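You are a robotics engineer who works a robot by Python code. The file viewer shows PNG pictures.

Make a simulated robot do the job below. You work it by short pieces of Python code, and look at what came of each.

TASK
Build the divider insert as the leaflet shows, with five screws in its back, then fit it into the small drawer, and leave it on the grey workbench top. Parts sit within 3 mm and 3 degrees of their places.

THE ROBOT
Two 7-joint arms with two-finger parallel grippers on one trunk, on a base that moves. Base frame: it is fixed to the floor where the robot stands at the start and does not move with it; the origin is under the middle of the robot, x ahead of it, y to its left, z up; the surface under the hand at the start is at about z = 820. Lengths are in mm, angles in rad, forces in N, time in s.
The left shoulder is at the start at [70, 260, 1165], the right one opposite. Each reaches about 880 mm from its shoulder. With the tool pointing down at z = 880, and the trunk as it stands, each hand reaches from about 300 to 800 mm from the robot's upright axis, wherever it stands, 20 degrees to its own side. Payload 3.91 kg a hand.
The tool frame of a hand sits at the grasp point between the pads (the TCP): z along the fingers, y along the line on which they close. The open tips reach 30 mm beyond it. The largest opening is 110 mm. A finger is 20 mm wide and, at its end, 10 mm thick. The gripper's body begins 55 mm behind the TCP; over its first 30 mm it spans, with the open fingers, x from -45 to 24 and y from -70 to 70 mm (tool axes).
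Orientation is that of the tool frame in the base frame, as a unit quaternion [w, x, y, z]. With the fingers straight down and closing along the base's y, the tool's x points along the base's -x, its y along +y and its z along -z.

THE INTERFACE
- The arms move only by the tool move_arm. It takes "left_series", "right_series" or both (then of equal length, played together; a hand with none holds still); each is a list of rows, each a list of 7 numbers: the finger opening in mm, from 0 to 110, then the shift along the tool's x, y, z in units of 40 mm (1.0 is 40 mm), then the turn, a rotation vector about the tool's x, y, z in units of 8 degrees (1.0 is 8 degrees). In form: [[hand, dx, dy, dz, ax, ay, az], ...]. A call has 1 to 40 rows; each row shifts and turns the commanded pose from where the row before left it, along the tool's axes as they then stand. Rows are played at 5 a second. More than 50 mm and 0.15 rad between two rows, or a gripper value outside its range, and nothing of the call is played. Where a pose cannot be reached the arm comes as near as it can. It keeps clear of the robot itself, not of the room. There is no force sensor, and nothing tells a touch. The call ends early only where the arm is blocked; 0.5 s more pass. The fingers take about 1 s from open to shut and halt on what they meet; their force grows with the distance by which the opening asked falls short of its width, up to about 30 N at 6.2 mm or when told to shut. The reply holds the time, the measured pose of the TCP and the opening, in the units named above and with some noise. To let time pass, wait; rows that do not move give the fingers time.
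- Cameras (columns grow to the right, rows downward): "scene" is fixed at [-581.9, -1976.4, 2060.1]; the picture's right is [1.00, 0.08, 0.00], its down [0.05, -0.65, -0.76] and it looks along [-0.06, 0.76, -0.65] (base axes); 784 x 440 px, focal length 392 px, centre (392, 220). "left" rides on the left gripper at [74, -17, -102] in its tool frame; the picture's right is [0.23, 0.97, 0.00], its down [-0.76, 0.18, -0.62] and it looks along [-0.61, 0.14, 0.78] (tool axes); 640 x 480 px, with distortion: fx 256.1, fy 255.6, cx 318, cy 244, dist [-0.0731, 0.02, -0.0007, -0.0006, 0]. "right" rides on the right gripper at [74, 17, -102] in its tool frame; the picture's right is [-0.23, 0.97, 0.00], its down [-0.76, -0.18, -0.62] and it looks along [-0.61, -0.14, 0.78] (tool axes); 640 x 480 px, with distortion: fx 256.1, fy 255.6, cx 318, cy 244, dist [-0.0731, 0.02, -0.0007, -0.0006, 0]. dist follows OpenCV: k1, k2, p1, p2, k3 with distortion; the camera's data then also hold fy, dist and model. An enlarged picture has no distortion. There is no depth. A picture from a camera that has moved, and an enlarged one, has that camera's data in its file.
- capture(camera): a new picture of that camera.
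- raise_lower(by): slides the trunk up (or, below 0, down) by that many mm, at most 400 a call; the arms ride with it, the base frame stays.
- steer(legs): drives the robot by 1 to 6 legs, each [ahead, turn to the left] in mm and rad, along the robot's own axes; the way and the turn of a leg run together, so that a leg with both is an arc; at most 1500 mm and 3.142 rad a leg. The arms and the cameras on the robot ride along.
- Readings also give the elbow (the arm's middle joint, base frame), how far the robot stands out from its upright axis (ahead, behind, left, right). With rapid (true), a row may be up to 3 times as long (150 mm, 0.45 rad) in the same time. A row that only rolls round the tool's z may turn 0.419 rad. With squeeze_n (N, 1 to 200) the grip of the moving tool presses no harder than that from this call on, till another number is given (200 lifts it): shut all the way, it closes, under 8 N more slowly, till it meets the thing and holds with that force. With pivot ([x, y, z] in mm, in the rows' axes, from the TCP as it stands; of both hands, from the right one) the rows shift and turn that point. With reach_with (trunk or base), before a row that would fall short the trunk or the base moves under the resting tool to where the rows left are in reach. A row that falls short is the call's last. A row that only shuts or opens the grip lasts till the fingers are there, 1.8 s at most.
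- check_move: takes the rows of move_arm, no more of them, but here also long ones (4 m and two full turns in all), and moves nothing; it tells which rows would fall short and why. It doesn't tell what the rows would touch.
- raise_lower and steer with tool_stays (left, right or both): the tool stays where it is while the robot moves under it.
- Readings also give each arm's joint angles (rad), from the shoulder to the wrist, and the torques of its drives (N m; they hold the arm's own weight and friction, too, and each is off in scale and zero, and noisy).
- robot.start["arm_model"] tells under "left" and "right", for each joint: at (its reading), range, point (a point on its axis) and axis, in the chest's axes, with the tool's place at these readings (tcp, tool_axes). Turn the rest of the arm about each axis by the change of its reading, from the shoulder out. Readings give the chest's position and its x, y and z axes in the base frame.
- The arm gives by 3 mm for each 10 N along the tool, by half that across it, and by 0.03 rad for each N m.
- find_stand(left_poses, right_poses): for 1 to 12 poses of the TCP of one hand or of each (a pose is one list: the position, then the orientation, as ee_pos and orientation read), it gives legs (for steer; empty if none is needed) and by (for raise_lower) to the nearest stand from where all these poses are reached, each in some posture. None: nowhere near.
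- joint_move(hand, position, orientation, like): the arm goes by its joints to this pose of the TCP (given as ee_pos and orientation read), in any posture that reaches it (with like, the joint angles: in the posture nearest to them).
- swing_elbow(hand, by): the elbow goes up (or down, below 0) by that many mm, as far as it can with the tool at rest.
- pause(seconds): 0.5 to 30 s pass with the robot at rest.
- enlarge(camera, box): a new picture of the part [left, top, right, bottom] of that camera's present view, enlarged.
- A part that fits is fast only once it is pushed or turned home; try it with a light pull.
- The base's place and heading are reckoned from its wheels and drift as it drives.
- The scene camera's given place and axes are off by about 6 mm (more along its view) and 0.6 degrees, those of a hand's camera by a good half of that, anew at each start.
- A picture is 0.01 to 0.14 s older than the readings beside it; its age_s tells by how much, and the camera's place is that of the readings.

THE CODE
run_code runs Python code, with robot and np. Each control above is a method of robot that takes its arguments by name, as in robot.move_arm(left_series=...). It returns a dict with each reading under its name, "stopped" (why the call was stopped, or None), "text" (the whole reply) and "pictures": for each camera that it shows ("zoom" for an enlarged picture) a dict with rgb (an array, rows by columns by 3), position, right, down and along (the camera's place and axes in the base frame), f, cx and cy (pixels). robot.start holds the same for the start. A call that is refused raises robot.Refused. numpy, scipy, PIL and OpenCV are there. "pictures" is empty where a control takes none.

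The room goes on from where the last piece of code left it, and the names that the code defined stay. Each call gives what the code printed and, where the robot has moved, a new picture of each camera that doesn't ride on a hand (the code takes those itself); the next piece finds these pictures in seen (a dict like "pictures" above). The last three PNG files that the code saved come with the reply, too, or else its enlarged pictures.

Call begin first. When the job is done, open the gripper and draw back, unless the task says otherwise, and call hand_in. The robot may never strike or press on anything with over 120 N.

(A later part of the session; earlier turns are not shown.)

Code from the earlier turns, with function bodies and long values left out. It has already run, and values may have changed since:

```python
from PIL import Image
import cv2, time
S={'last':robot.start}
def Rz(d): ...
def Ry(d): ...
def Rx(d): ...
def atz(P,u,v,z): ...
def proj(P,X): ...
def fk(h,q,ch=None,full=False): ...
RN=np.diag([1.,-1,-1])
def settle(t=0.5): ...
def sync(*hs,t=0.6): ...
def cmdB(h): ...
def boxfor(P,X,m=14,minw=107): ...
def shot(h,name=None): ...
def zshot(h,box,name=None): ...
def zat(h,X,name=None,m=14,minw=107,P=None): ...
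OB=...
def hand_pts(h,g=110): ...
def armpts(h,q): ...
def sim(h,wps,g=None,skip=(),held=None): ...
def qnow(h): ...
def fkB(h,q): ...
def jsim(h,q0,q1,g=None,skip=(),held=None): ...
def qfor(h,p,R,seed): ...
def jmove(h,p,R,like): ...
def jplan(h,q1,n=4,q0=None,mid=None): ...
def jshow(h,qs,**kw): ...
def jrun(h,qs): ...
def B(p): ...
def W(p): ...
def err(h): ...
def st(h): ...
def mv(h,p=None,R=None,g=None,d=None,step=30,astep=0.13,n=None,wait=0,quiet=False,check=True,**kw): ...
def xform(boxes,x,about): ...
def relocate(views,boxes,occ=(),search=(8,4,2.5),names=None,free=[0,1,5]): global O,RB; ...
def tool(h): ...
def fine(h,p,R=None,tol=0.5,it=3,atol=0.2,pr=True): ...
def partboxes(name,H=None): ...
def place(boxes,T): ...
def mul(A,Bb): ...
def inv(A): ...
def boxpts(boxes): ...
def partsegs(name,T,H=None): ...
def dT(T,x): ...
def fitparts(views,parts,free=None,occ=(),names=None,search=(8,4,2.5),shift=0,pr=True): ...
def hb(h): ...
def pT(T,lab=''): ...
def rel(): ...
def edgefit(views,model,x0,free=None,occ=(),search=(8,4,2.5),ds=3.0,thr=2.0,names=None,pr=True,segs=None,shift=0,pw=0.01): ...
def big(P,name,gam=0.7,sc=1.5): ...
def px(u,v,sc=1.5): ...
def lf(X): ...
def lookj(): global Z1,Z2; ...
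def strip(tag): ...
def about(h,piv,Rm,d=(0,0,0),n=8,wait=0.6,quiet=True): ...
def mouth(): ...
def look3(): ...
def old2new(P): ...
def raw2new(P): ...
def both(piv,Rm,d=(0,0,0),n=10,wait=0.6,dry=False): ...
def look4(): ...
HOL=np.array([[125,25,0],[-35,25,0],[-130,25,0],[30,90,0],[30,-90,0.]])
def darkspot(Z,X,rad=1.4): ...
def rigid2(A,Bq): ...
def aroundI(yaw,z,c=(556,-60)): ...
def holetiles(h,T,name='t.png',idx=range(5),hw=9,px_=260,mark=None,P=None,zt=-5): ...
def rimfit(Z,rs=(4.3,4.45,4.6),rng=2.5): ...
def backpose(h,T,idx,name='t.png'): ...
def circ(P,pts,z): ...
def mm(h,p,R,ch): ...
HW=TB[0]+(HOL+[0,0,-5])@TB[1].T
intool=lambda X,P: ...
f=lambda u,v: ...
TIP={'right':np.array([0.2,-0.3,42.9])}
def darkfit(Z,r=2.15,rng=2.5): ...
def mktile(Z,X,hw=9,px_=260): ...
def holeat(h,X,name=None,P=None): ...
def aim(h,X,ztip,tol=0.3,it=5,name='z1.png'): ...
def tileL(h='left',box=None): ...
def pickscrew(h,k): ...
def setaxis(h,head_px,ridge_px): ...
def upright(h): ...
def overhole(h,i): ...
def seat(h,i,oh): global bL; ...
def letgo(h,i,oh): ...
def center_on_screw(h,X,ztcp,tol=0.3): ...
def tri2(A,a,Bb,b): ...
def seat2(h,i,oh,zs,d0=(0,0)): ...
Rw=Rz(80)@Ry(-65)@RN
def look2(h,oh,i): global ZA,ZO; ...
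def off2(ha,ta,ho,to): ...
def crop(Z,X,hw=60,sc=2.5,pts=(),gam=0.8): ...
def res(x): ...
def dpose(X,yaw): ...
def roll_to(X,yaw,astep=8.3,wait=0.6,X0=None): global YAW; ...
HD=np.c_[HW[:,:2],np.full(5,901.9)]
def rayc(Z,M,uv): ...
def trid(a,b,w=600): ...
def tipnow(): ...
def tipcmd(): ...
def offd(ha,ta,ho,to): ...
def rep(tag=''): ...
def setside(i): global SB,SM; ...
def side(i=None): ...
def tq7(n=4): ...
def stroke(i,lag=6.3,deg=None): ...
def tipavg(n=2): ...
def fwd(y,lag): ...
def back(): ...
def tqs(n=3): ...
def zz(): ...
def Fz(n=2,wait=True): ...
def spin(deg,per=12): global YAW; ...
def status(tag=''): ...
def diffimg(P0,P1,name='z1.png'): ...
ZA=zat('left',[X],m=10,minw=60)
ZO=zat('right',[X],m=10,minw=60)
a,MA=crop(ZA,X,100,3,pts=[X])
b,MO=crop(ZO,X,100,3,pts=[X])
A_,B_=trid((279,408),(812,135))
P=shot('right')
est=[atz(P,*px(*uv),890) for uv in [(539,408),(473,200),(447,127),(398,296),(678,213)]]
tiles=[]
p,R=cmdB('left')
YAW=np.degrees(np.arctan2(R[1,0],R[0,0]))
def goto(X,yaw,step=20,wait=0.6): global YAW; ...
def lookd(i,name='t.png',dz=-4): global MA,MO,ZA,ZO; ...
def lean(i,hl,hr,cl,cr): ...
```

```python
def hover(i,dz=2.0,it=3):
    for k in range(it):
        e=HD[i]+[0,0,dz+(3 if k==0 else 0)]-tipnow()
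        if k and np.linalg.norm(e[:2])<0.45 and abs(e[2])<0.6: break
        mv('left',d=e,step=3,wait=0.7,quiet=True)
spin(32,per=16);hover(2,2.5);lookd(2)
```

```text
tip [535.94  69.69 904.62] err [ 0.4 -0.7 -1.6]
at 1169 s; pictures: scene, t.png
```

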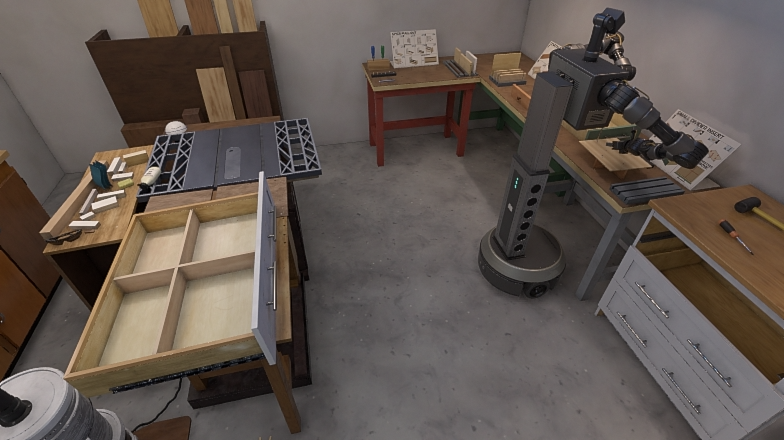

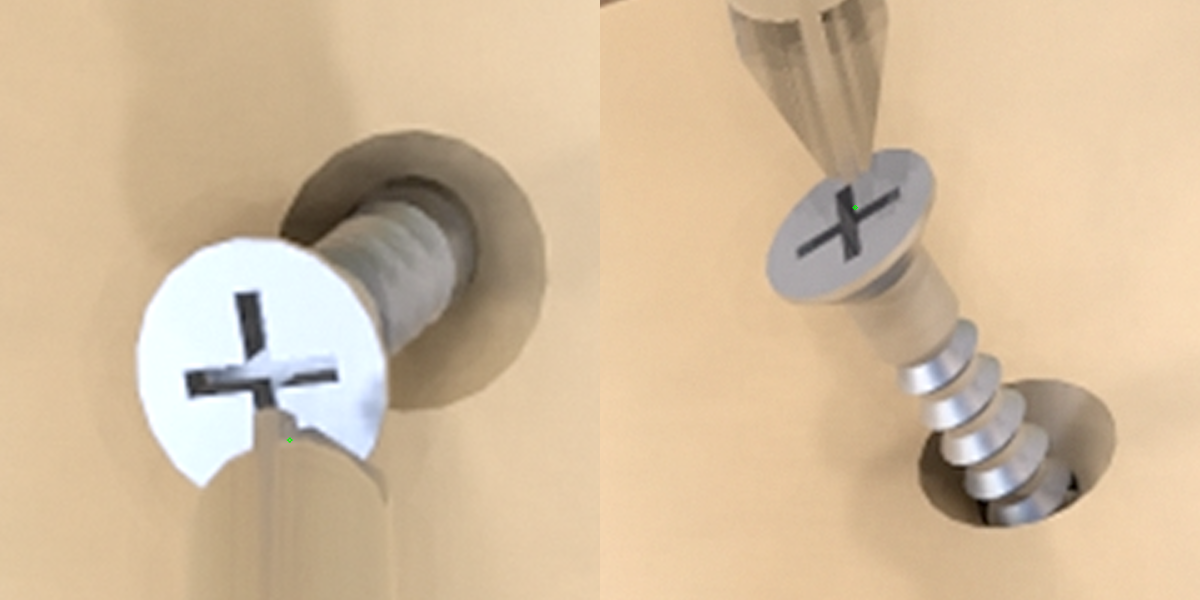

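```python
o=offd((261,376),(288,436),(849,222),(853,180))
mv('left',d=np.r_[-o[:2],1.0-o[2]],n=1,wait=0.7,quiet=True);lookd(2)
```

```text
head [535.56  71.16 902.93] tip-head [ 0.48 -1.08  2.6 ] [ 0.5  -1.08  2.59] tip in tool [ -3.27  -0.08 134.08]
tip [536.12  72.22 904.16] err [-0.9  0.3  0.6]
at 1171 s; pictures: scene, t.png
```

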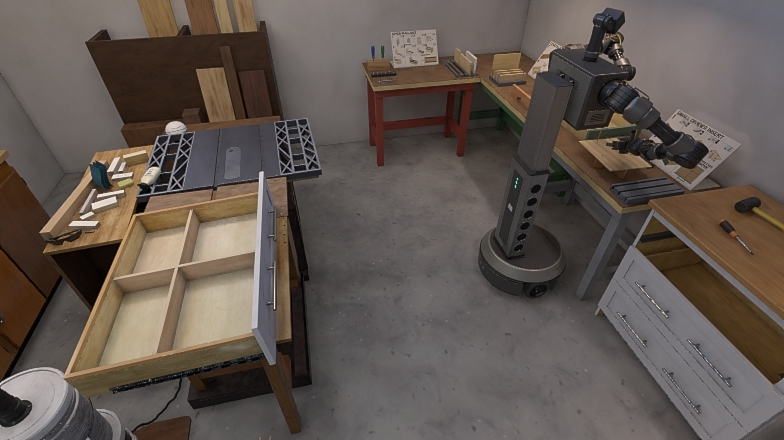

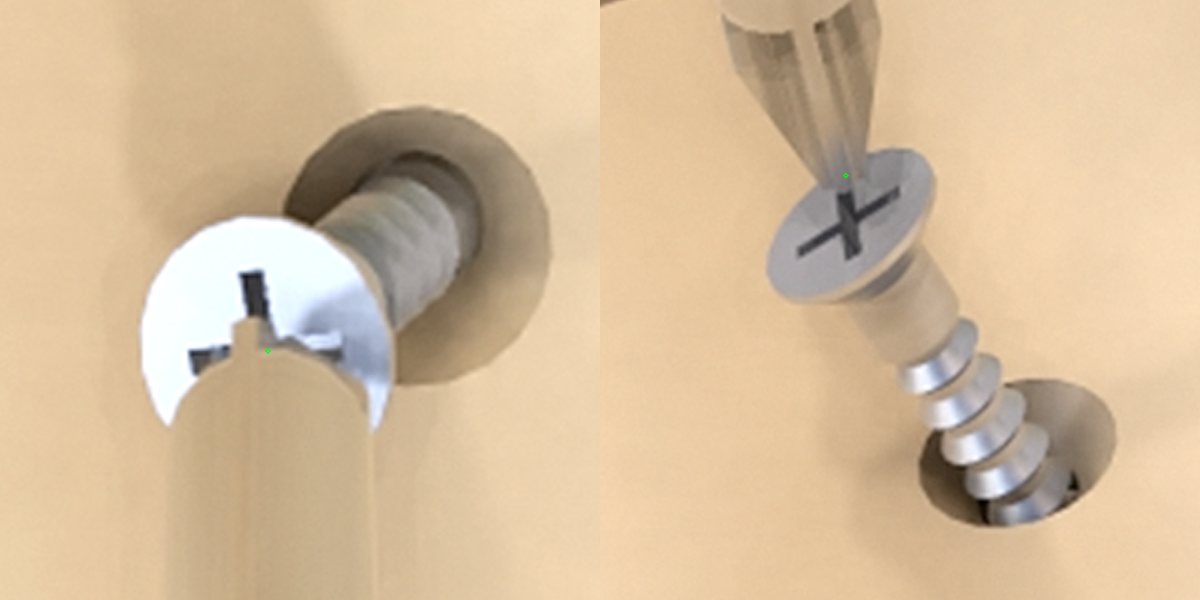

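```python
TIP['left']=np.array([-3.4,-0.05,134.5])
o=offd((265,353),(267,347),(849,222),(843,186))
mv('left',d=np.r_[-o[:2]+[0.3,-0.15],-1.5-o[2]],n=2,wait=0.7,quiet=True);lookd(2)
```

```text
head [535.84  71.65 902.5 ] tip-head [0.25 0.53 1.23] [0.19 0.54 1.23] tip in tool [ -3.7    0.04 135.42]
tip [535.85  71.9  903.02] err [ 0.3 -0.3  0.8]
at 1172 s; pictures: scene, t.png
```

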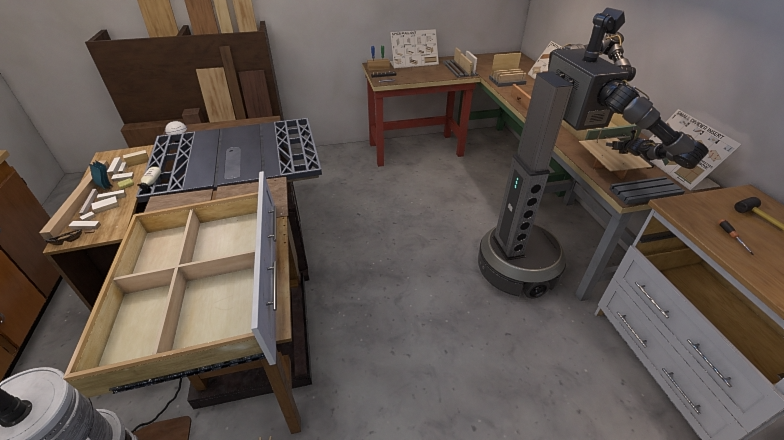

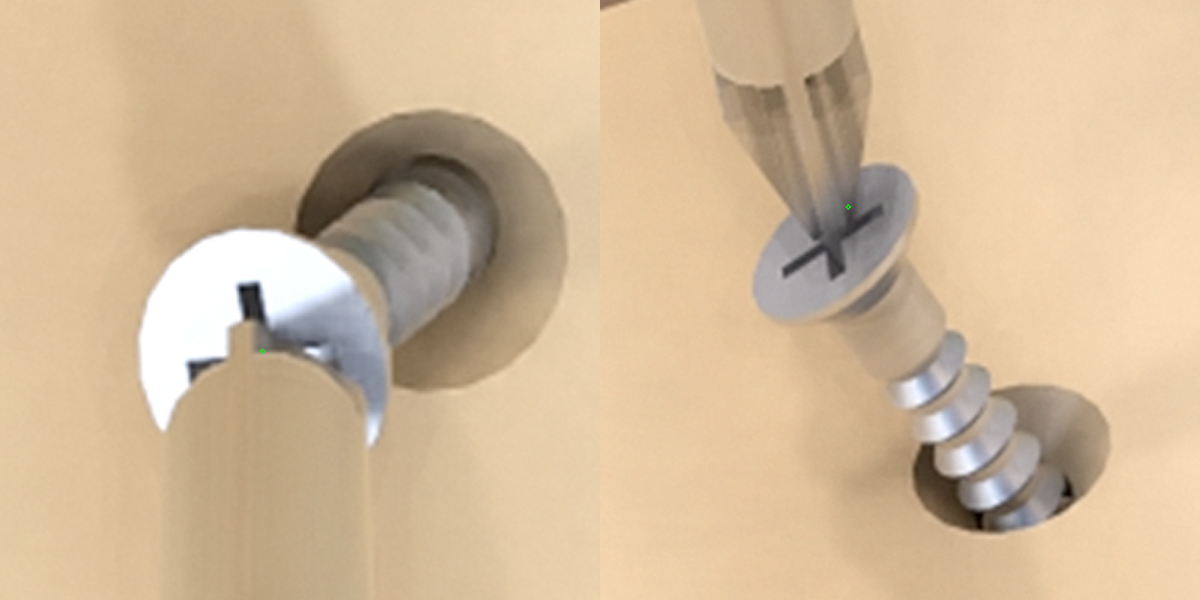

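```python
HDs=HD[2].copy();setside(2);ims=[side()]
for k in range(3):
    mv('left',d=[1.3,-0.8,0.0],n=2,wait=0.6,quiet=True);ims.append(side());print(tipnow().round(1))
Image.fromarray(np.hstack(ims)).save('t2.png');lookd(2)
```

```text
[535.4  71.4 903.4]
[536.8  70.3 902.8]
[537.5  69.4 903.1]
tip [537.51  69.43 903.08] err [-1.7  0.   2.6]
at 1176 s; pictures: scene, t2.png, t.png
```

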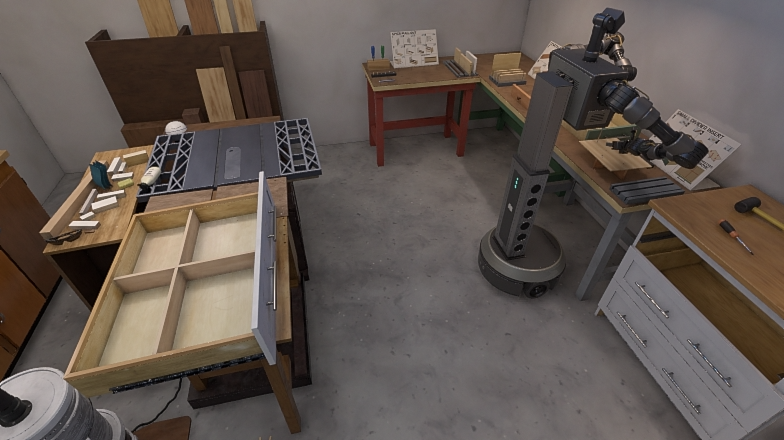

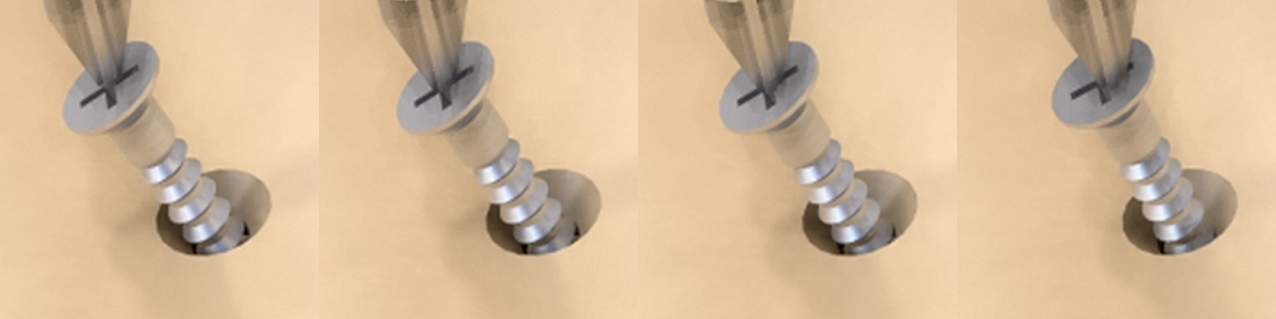

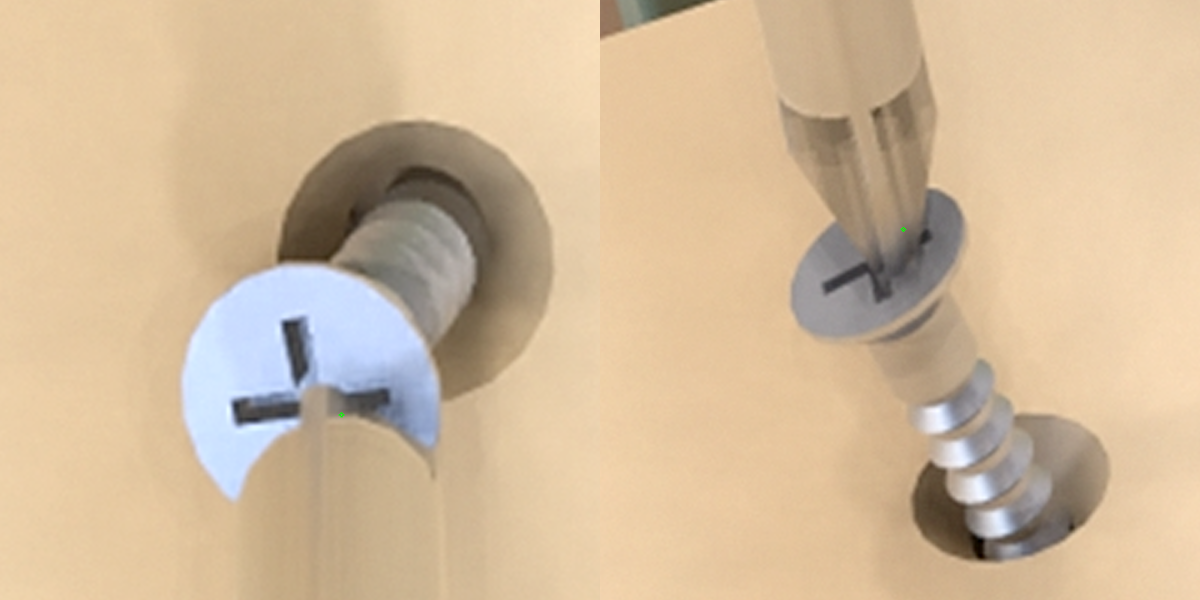

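```python
d=lean(2,(311,405),(877,263),(415,260),(1010,488));ims=[side()]
for k in range(2):
    mv('left',d=[1.3,-0.6,0.2],n=2,wait=0.6,quiet=True);ims.append(side());print(tipnow().round(1))
Image.fromarray(np.hstack(ims)).save('t2.png');lookd(2)
```

```text
head [536.61  69.57 901.83] hole [539.54  68.99 889.83] gap [ 0.42 -0.06 -0.03] head-hole [-2.91  0.58 12.  ]
[539.8  68.8 903.8]
[542.5  67.7 902.1]
tip [542.45  67.72 902.1 ] err [-0.2 -1.2  0.4]
at 1178 s; pictures: scene, t2.png, t.png
```

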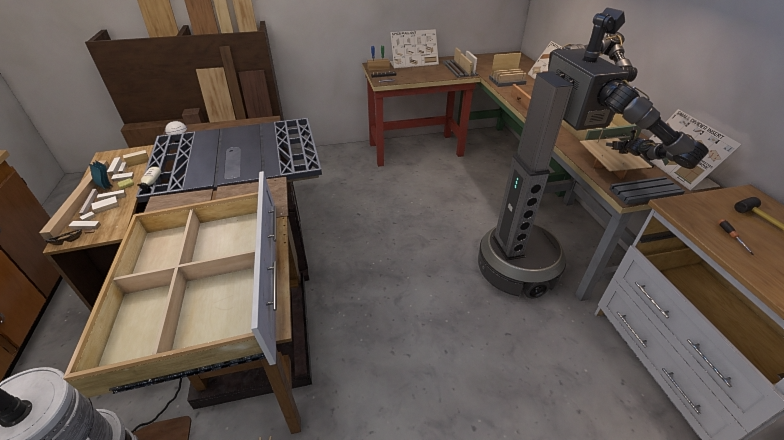

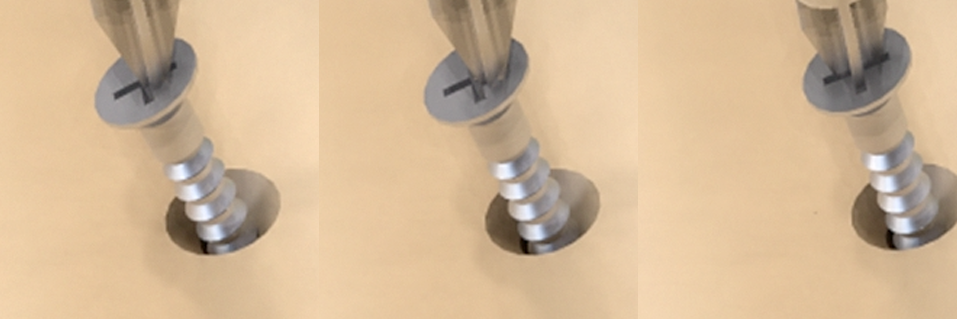

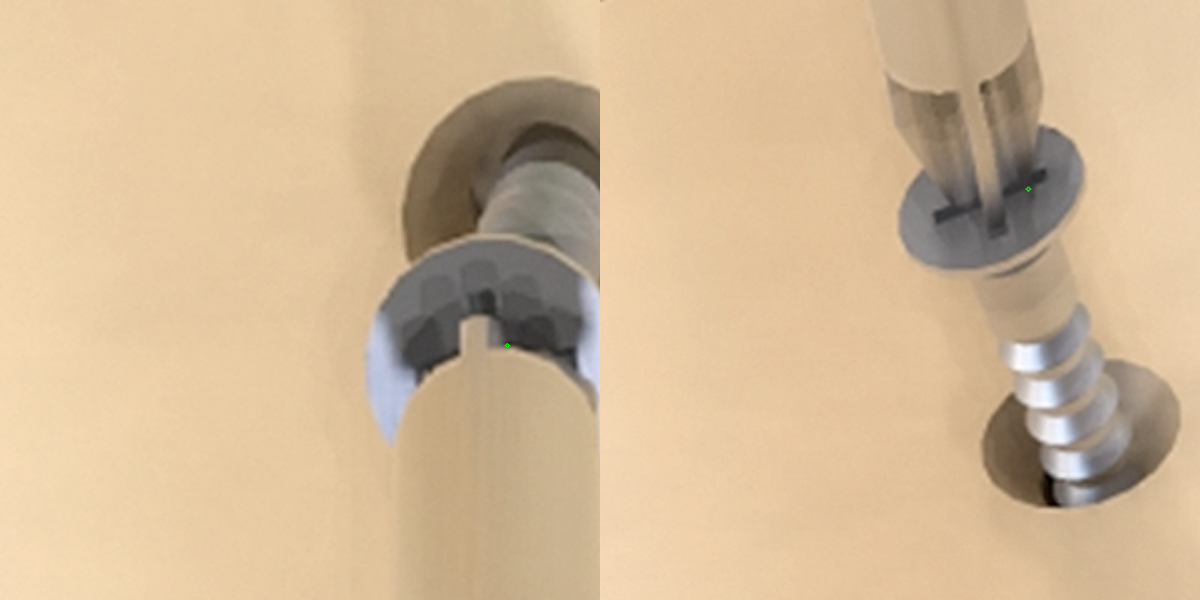

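```python
d=lean(2,(496,374),(991,197),(541,216),(1081,432));status();P=shot('right');big(P,'z1.png')
```

```text
head [541.94  67.19 902.58] hole [543.36  67.37 890.28] gap [ 1.02 -0.16 -0.06] head-hole [-1.38 -0.2  12.31]
 yaw 58 tip [542.4  67.6 902.1] tip-cmd [-1.1 -0.1  0. ] F 0.0 tq 0.04 rollerr 0.25
at 1179 s; pictures: scene, z1.png
```

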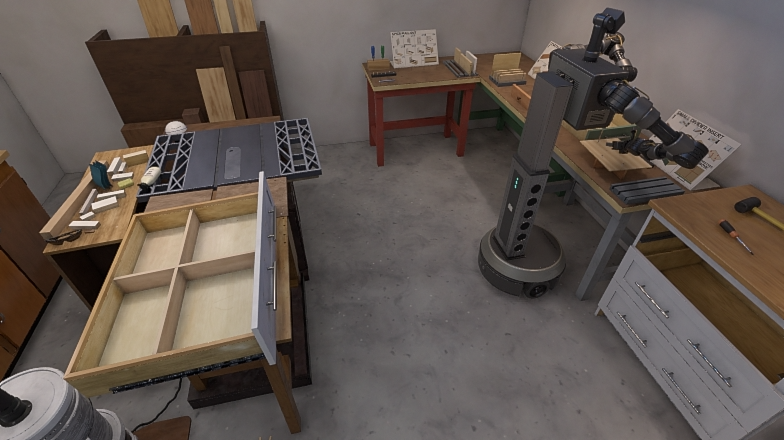

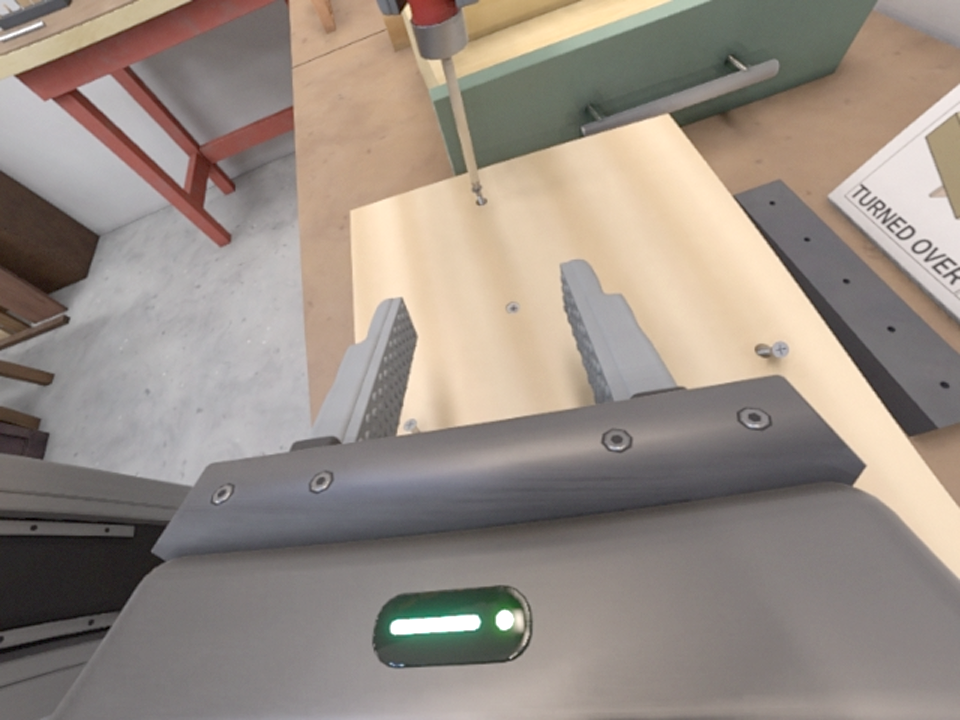

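```python
P=shot('right');h1=atz(P,*px(513,308),890);h4=atz(P,*px(763,351),890);print(h1,h4)
def fitpanel(idx,Q):
    A=HOL[idx][:,:2]*[1,-1];Q=np.array(Q)[:,:2];a=A-A.mean(0);q=Q-Q.mean(0)
    th=np.arctan2((a[:,0]*q[:,1]-a[:,1]*q[:,0]).sum(),(a*q).sum());R=Rz(np.degrees(th));t=Q.mean(0)-R[:2,:2]@A.mean(0)
    T=(np.r_[t,885],R@Rx(180));Hn=np.array([T[0]+T[1]@(h+[0,0,-5]) for h in HOL]);print('yaw',round(np.degrees(th),2),t.round(1),'res',(Hn[idx][:,:2]-Q).round(1).tolist());return T,Hn
TB,HW=fitpanel([1,2,4],[h1+[1,0,0],HW[2],h4+[1,0,0]]);print(HW.round(1))
OB['back']=[(TB[0]+[0,0,2.5],TB[1],np.array([330.,250,5]))]
OB['screws']=[(np.r_[HW[i][:2],897],np.eye(3),np.array([14,14,15.])) for i in (0,2,3,4)]
sim('right',[([505,-320,985],Rw)])
```

```text
[534.616 -26.369 890.   ] [ 643.558 -100.288  890.   ]
yaw -94.64 [557.6 -63.5] res [[-0.1, -0.3], [-0.2, 0.7], [0.3, -0.4]]
[[ 522.6 -186.1  890. ]
 [ 535.5  -26.6  890. ]
 [ 543.2   68.1  890. ]
 [ 465.5  -86.2  890. ]
 [ 644.9 -100.7  890. ]]
[ 505. -320.  985.] hand (43.5, 'screws') arm (59.8, 'chest') load  other 149 q [ 1.08  1.23 -1.99  2.01 -0.02  0.38 -2.41] e 0
every row is in reach
at 1179 s; pictures: scene
```

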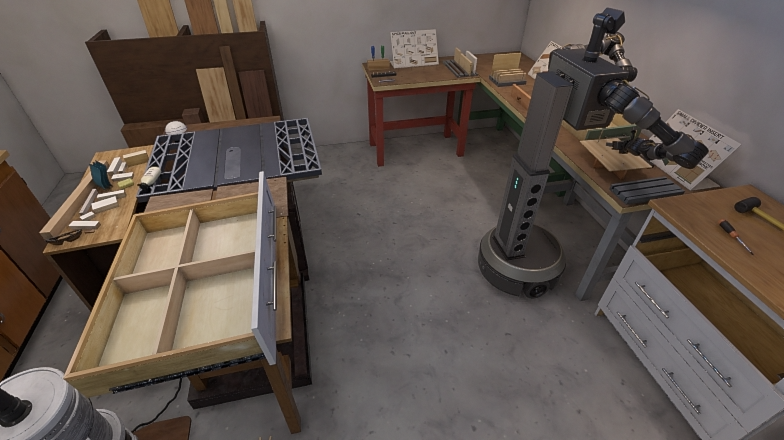

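```python
def survey(h,idx,w=300,span=30,dz=5):
    tiles=[];out={}
    P=shot(h)
    for i in idx:
        X=HW[i];Z=zat(h,[X+[0,0,dz]],m=14,minw=80,P=P);sc=w/(span*Z['f']/np.linalg.norm(X-Z['position']));t,M=crop(Z,X+[0,0,dz],w/2/sc+1e-6,sc)
        tiles.append(t[:w,:w]);out[i]=(Z,M)
    return np.hstack(tiles),out
mv('right',[515,-200,975],Rw,step=20,wait=0.6,quiet=True);a,V1=survey('right',[0,3,4],400)
mv('right',[505,-320,985],Rw,step=20,wait=0.6);b,V2=survey('right',[0,3,4],400)
Image.fromarray(np.vstack([a,b])).save('t.png')
```

```text
R B [ 504.8 -320.1  986.9] x [0.07 0.42 0.9 ] z [ 0.159  0.89  -0.428] w 59.6 err [-0.2 -0.1  1.9] [-0.38 -0.12 -0.04] q [ 1.06  1.24 -1.95  2.03 -0.05  0.36 -2.41]
at 1184 s; pictures: scene, t.png
```

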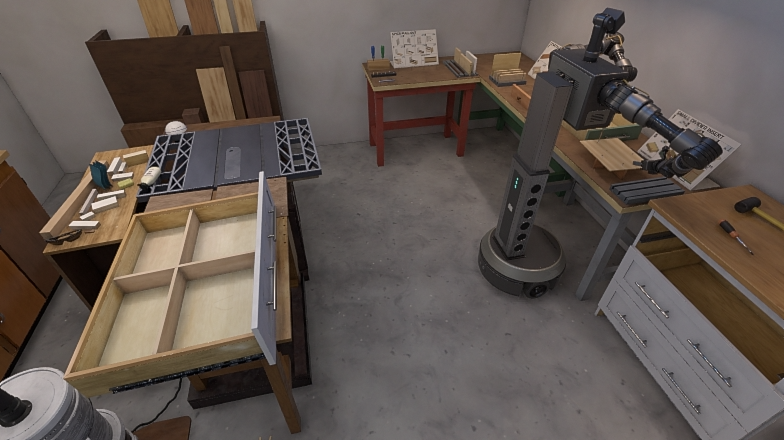

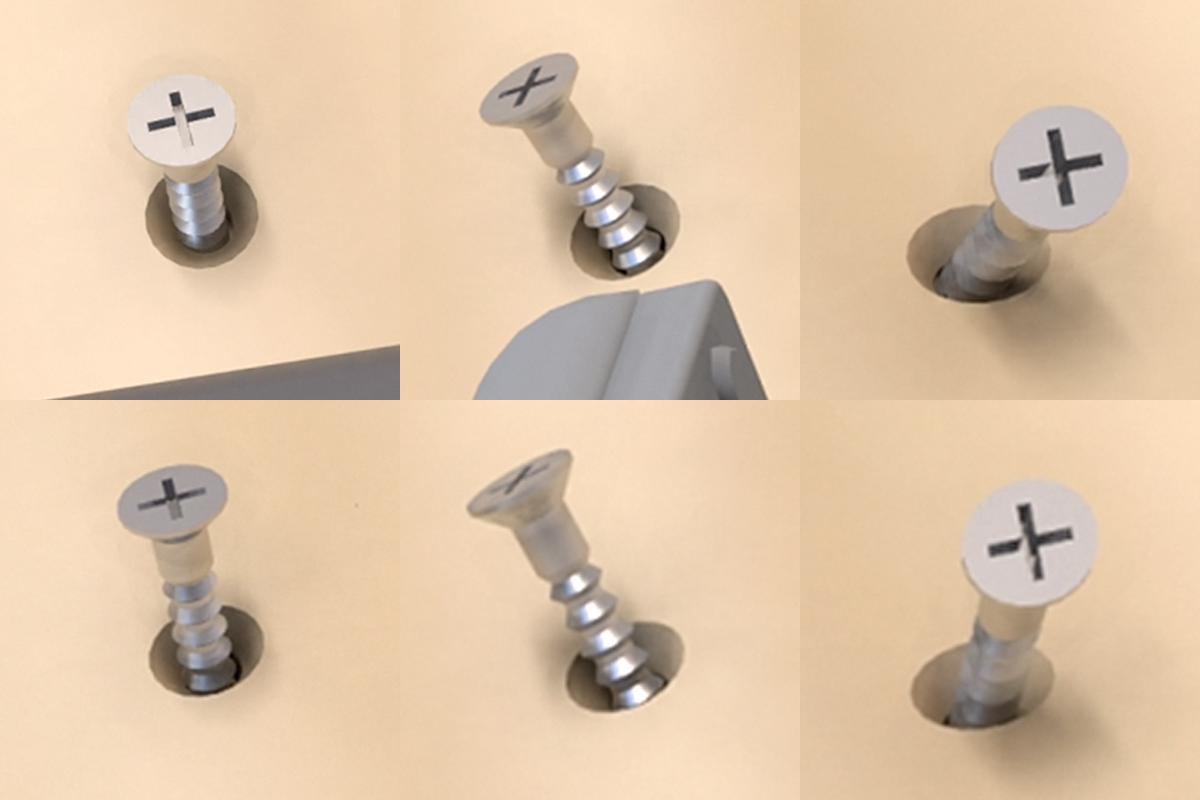

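```python
def t2v(i,k,a,b,w=400):
    o1,d1=rayc(*V1[i],(a[0]-w*k,a[1]));o2,d2=rayc(*V2[i],(b[0]-w*k,b[1]-w));s=np.linalg.lstsq(np.c_[d1,-d2],o2-o1,rcond=None)[0];return (o1+d1*s[0]+o2+d2*s[1])/2
for k,(i,h1_,h2_,c1,c2) in enumerate([(0,(181,119),(172,499),(201,215),(206,651)),(3,(527,86),(519,479),(625,231),(625,666)),(4,(1060,167),(1030,542),(978,254),(982,685))]):
    H=t2v(i,k,h1_,h2_);C=t2v(i,k,c1,c2);print(i,'hole',C.round(1),'head-hole',(H-C).round(2))
```

```text
0 hole [ 522.3 -184.7  888.6] head-hole [ 0.7   2.65 12.22]
3 hole [464.7 -83.  887.8] head-hole [-1.63  5.49 11.28]
4 hole [644.8 -99.8 889.6] head-hole [-0.41 -5.55 11.67]
at 1184 s; pictures: none, as the robot has not moved
```

```python
mv('right',[518,-95,968],Rw,step=20,wait=0.6,quiet=True)
HD[2]=np.r_[HW[2][:2],901.7];setside(2);ims=[side()]
mv('left',d=[0.4,0,-2.4],n=3,quiet=True);status();ims.append(side())
mv('left',d=[0.4,0,-2.4],n=3,quiet=True);status();ims.append(side())
spin(88,per=8);status();ims.append(side())
Image.fromarray(np.hstack(ims)).save('t.png')
```

```text
yaw 58 tip [542.9  66.4 901.4] tip-cmd [-1.  -1.3  1.7] F 7.8 tq -0.04 rollerr 0.34
 yaw 58 tip [542.9  67.1 900.2] tip-cmd [-1.4 -0.6  2.9] F 13.2 tq -0.02 rollerr 0.18
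 yaw -30 tip [542.7  67.5 900.3] tip-cmd [-1.6 -0.2  3. ] F 10.4 tq 0.04 rollerr 0.24
at 1195 s; pictures: scene, t.png
```

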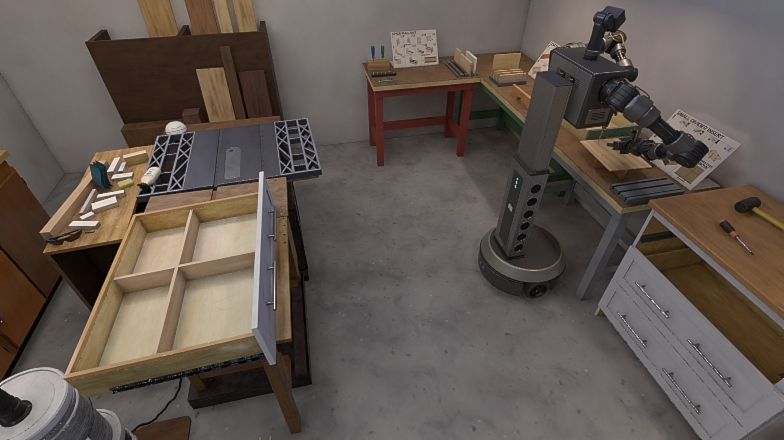

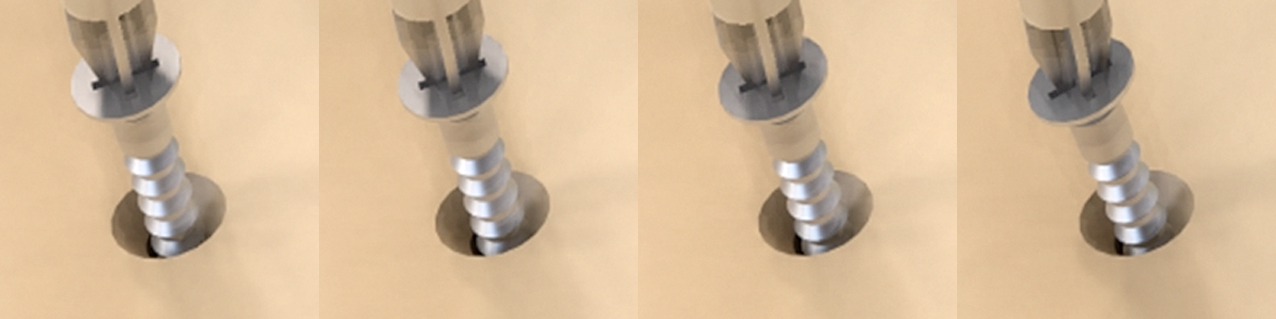

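```python
mv('left',d=[0,0,2.0],n=2,quiet=True);status()
def holdpose(C,head=80,pitch=50,h=0):
    R=Rz(head)@Ry(-(90-pitch))@RN;return np.r_[C,890+h]-R@np.array([-9,0,29.]),R
pH,RH=holdpose([540,-40]);print(pH)
sim('right',[(pH+[0,-30,50],RH),(pH+[0,0,12],RH),(pH,RH)],g=40,skip=('back','long','cross'))
```

```text
yaw -30 tip [543.2  67.7 900.4] tip-cmd [-1.2 -0.   1.1] F 4.0 tq 0.02 rollerr 0.12
[537.96  -51.568 918.   ]
[538. -82. 968.] hand (47.9, 'screws') arm (111.4, 'screws') load  other 73 q [ 1.26  0.48 -1.96  2.05 -0.43 -0.45 -1.79] e 0
[538. -52. 930.] hand (44.5, 'screws') arm (116.2, 'screws') load  other 51 q [ 1.18  0.39 -1.97  1.92 -0.38 -0.45 -1.85] e 0
[538. -52. 918.] hand (39.0, 'screws') arm (104.2, 'screws') load  other 51 q [ 1.16  0.38 -1.97  1.89 -0.36 -0.44 -1.88] e 0
every row is in reach
at 1196 s; pictures: scene
```

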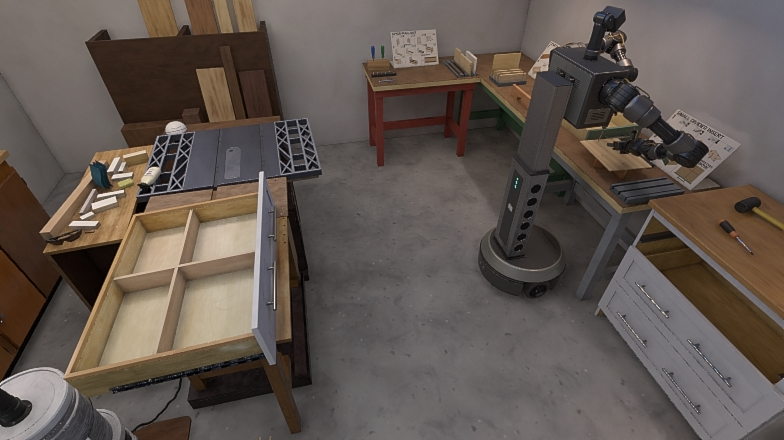

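```python
def rollclear(X,pr,Rr,g=40):
    XR=pr+hand_pts('right',g)@Rr.T;m=[]
    for y in range(-180,180,15):
        p,R=dpose(np.r_[X[:2],884],y);XL=np.r_[p+hand_pts('left',27)@R.T,[p+R@[0,0,z] for z in range(30,136,15)]]
        m.append(np.linalg.norm(XL[:,None]-XR[None],axis=2).min())
    return round(min(m),1)
print(rollclear(HW[2],pH,RH))
pH,RH=holdpose([539,-50]);print(rollclear(HW[2],pH,RH))
def FzR():
    q=np.array(S['last']['right_joint angles']);P_,R_,pts,axs=fk('right',q,None,True);J=np.cross(axs,P_-pts)[:,2]/1000
    v=np.mean([(settle(0.5),S['last']['right_joint torques'])[1] for k in range(2)],0);return v,J
def press_right(pH,RH,Fwant=12):
    mv('right',pH+[0,0,10],RH,g=40,step=8,wait=0.5,quiet=True);v0,J=FzR();z0=tool('right')[0][2]-cmdB('right')[0][2]
    for k in range(10):
        mv('right',d=[0,0,-4 if k==0 else -1.6],n=2,quiet=True);v,J=FzR();F=-(v-v0)@J/(J@J);p=tool('right')[0];lag=p[2]-cmdB('right')[0][2]-z0
        print('  z',p[2].round(1),'lag',lag.round(1),'F',F.round(1))
        if F>Fwant or lag>5: break
mv('right',pH+[0,-20,50],RH,g=40,step=15,quiet=True);press_right(pH,RH)
P=shot('right');big(P,'z1.png');lookd(2)
```

```text
41.7
48.6
  z 924.9 lag 0.5 F 0.6
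  z 921.7 lag -1.2 F 0.1
  z 921.4 lag 0.1 F 0.5
  z 919.7 lag 0.1 F 0.4
  z 919.2 lag 1.2 F 3.4
  z 919.3 lag 2.8 F 4.9
  z 919.1 lag 4.3 F 9.6
  z 918.5 lag 5.2 F 11.0
tip [542.76  66.73 900.5 ] err [-0.9 -0.   1.5]
at 1214 s; pictures: scene, z1.png, t.png
```

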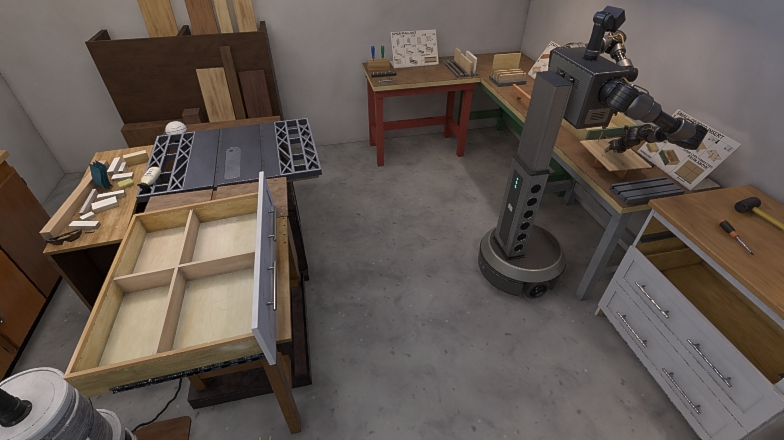

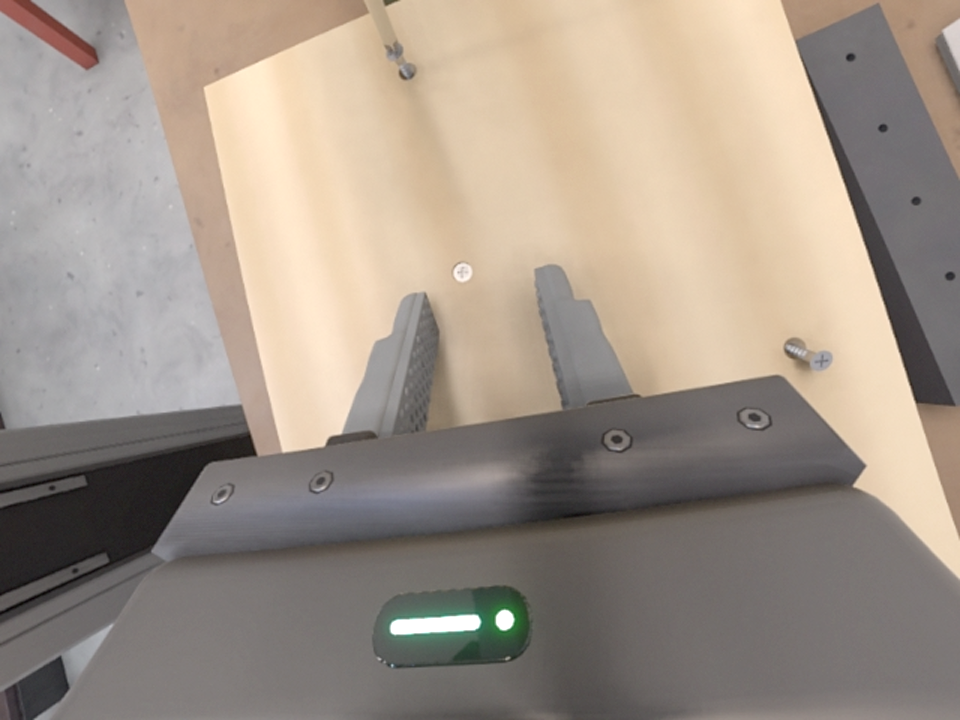

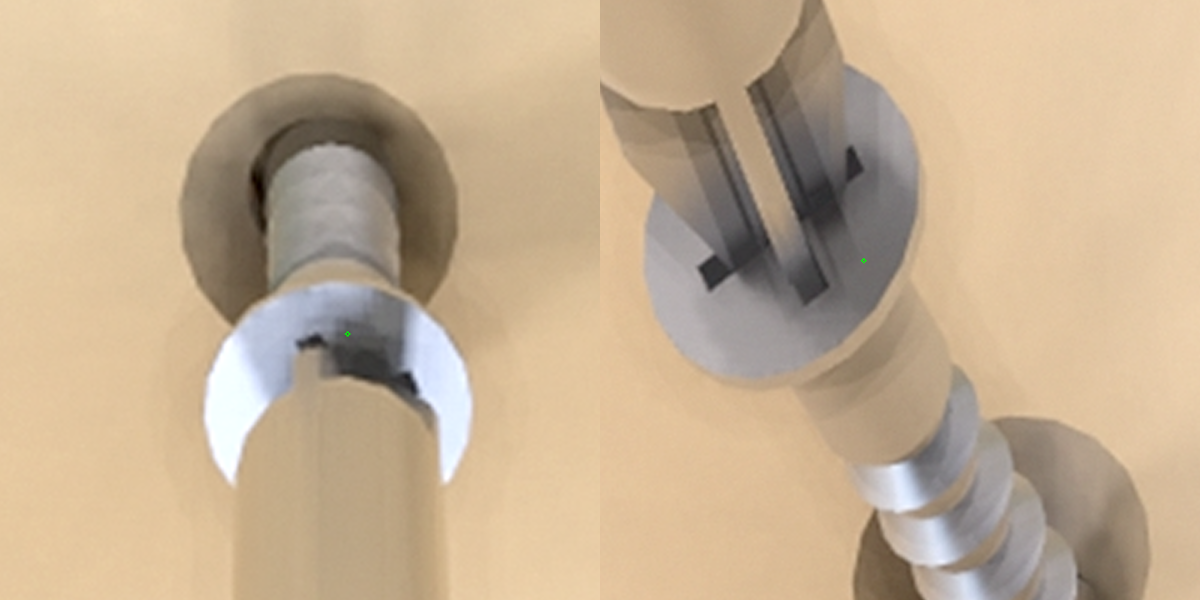

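```python
def lookd(i,name='t.png',z=895,span=26):
    global ZA,ZO,MA,MO
    C=np.r_[HW[i][:2],z];ZA=zat('left',[C],m=14,minw=60);ZO=zat('right',[C],m=14,minw=60);X=ZA['tp']+ZA['tR']@TIP['left'];ims=[];Ms=[]
    for Z in (ZA,ZO):
        k=np.linalg.norm(proj(Z,C+Z['right'])[0]-proj(Z,C)[0]);sc=600/(span*k);t,M=crop(Z,C,300/sc+1e-6,sc);ims.append(t[:600,:600]);Ms.append(M)
    MA,MO=Ms;Image.fromarray(np.hstack(ims)).save(name);print('tip',X.round(2),'err',err('left')[0].round(1))
lookd(2)
```

```text
tip [542.76  66.73 900.5 ] err [-0.9 -0.   1.5]
at 1214 s; pictures: t.png
```

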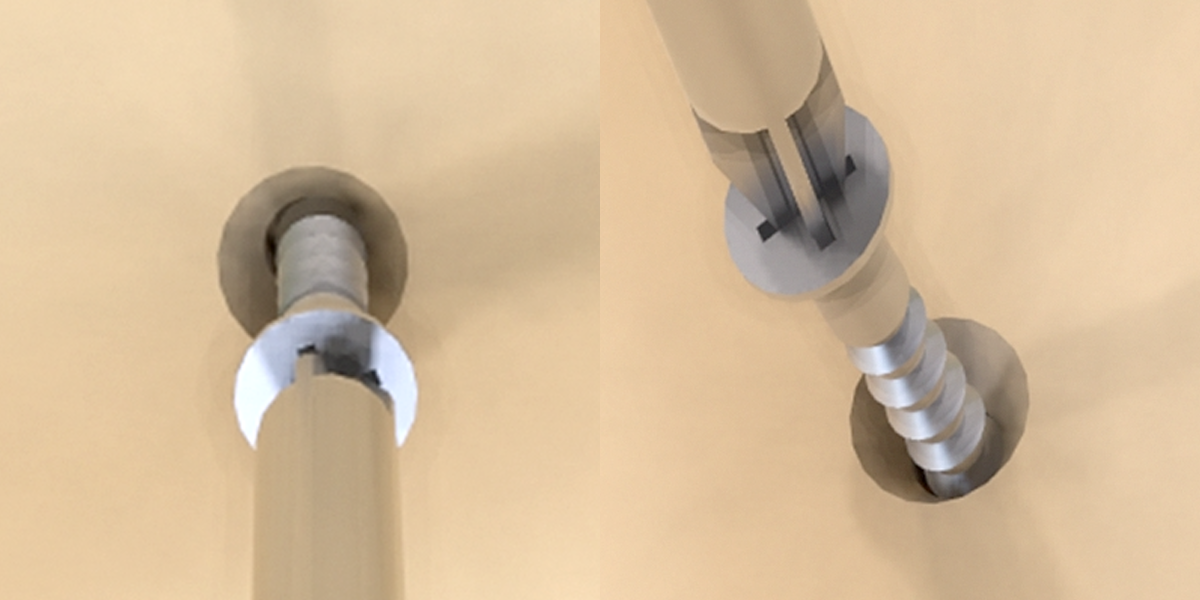

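```python
d=lean(2,(325,400),(807,198),(313,260),(940,410))
mv('left',d=np.r_[-d[:2]*1.1,0],n=3,wait=0.7,quiet=True);status();lookd(2)
```

```text
head [541.02  67.56 901.84] hole [543.    67.54 889.72] gap [-0.24  0.08  0.09] head-hole [-1.84 -0.02 12.07]
 yaw -30 tip [544.4  68.  900.6] tip-cmd [-2.   0.3  1.4] F 3.9 tq 0.0 rollerr 0.24
tip [544.36  68.   900.62] err [-1.1 -0.1  2.2]
at 1216 s; pictures: scene, t.png
```

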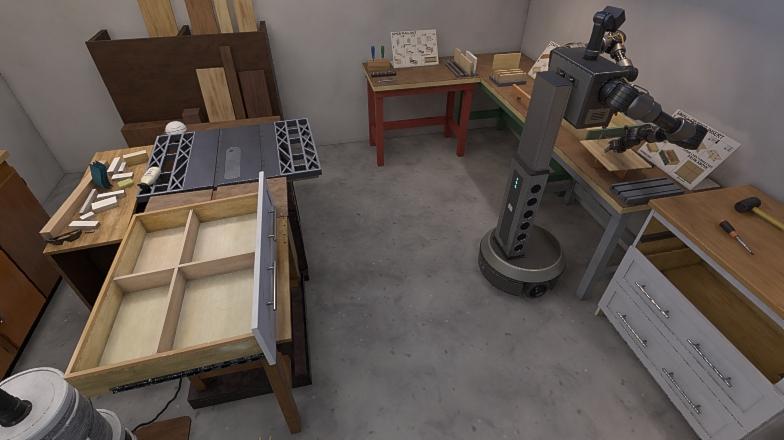

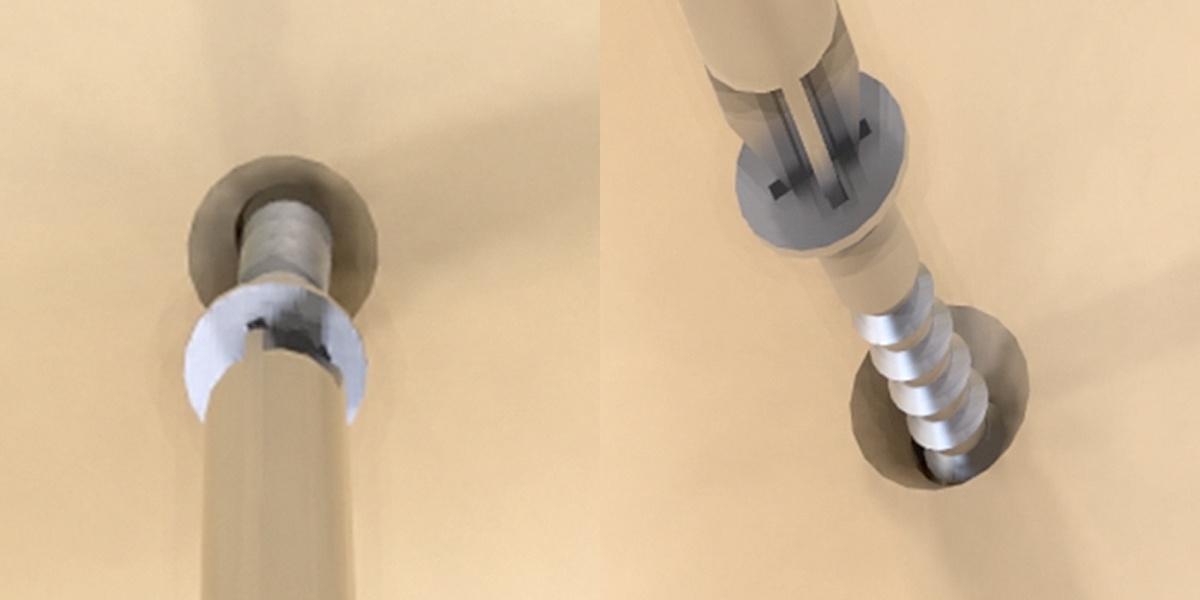

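```python
d=lean(2,(276,372),(821,160),(283,250),(940,397))
def setside(i,span=26,z=895):
    global SB,SM
    P=shot('right');X=np.r_[HW[i][:2],z];SB=boxfor(P,[X],14,60);Z=zshot('right',SB);k=np.linalg.norm(proj(Z,X+Z['right'])[0]-proj(Z,X)[0]);sc=319/(span*k);SM=crop(Z,X,159.5/sc,sc)[1]
setside(2);ims=[side()]
mv('left',d=np.r_[-d[:2]*1.1,0],n=2,wait=0.5,quiet=True);ims.append(side())
mv('left',d=[0,0,-2],n=2,quiet=True);status();ims.append(side())
spin(144,per=8);status();ims.append(side())
Image.fromarray(np.hstack(ims)).save('t.png')
```

```text
head [542.33  68.82 901.02] hole [543.29  68.23 888.78] gap [ 0.19 -0.06 -0.07] head-hole [-0.88  0.57 12.21]
 yaw -30 tip [545.4  66.6 900.3] tip-cmd [-1.9 -0.5  3.1] F 7.8 tq 0.01 rollerr 0.12
 yaw -174 tip [544.8  67.4 900.1] tip-cmd [-2.6  0.3  2.8] F 8.5 tq -0.07 rollerr 0.05
at 1224 s; pictures: scene, t.png
```

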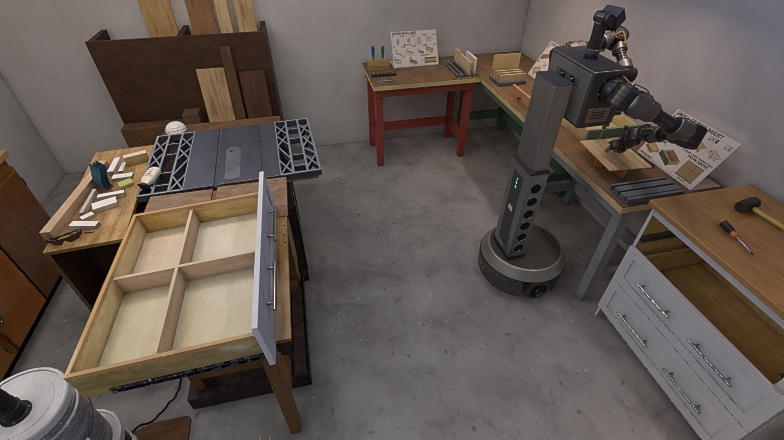

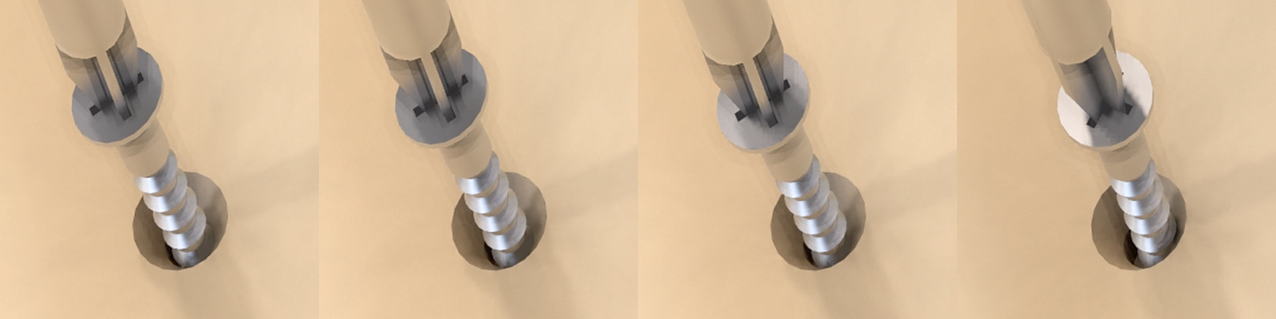

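```python
ims=[side()]
mv('left',d=[-0.4,0,-2],n=2,quiet=True);status()
spin(-304,per=19);status();ims.append(side())
spin(152,per=12);status();ims.append(side());spin(152,per=12);status();ims.append(side())
Image.fromarray(np.hstack(ims)).save('t.png')
```

```text
yaw -174 tip [543.7  67.4 899.9] tip-cmd [-3.3  0.3  4.6] F 13.7 tq -0.09 rollerr 0.18
 yaw 131 tip [544.3  67.5 900. ] tip-cmd [-2.7  0.4  4.7] F 13.6 tq -0.02 rollerr 0.04
 yaw -21 tip [544.9  66.6 899.1] tip-cmd [-2.  -0.5  3.9] F 13.2 tq -0.04 rollerr 0.18
 yaw -173 tip [543.9  67.1 898.6] tip-cmd [-3.   0.   3.4] F 13.2 tq -0.15 rollerr 0.39
at 1238 s; pictures: scene, t.png
```

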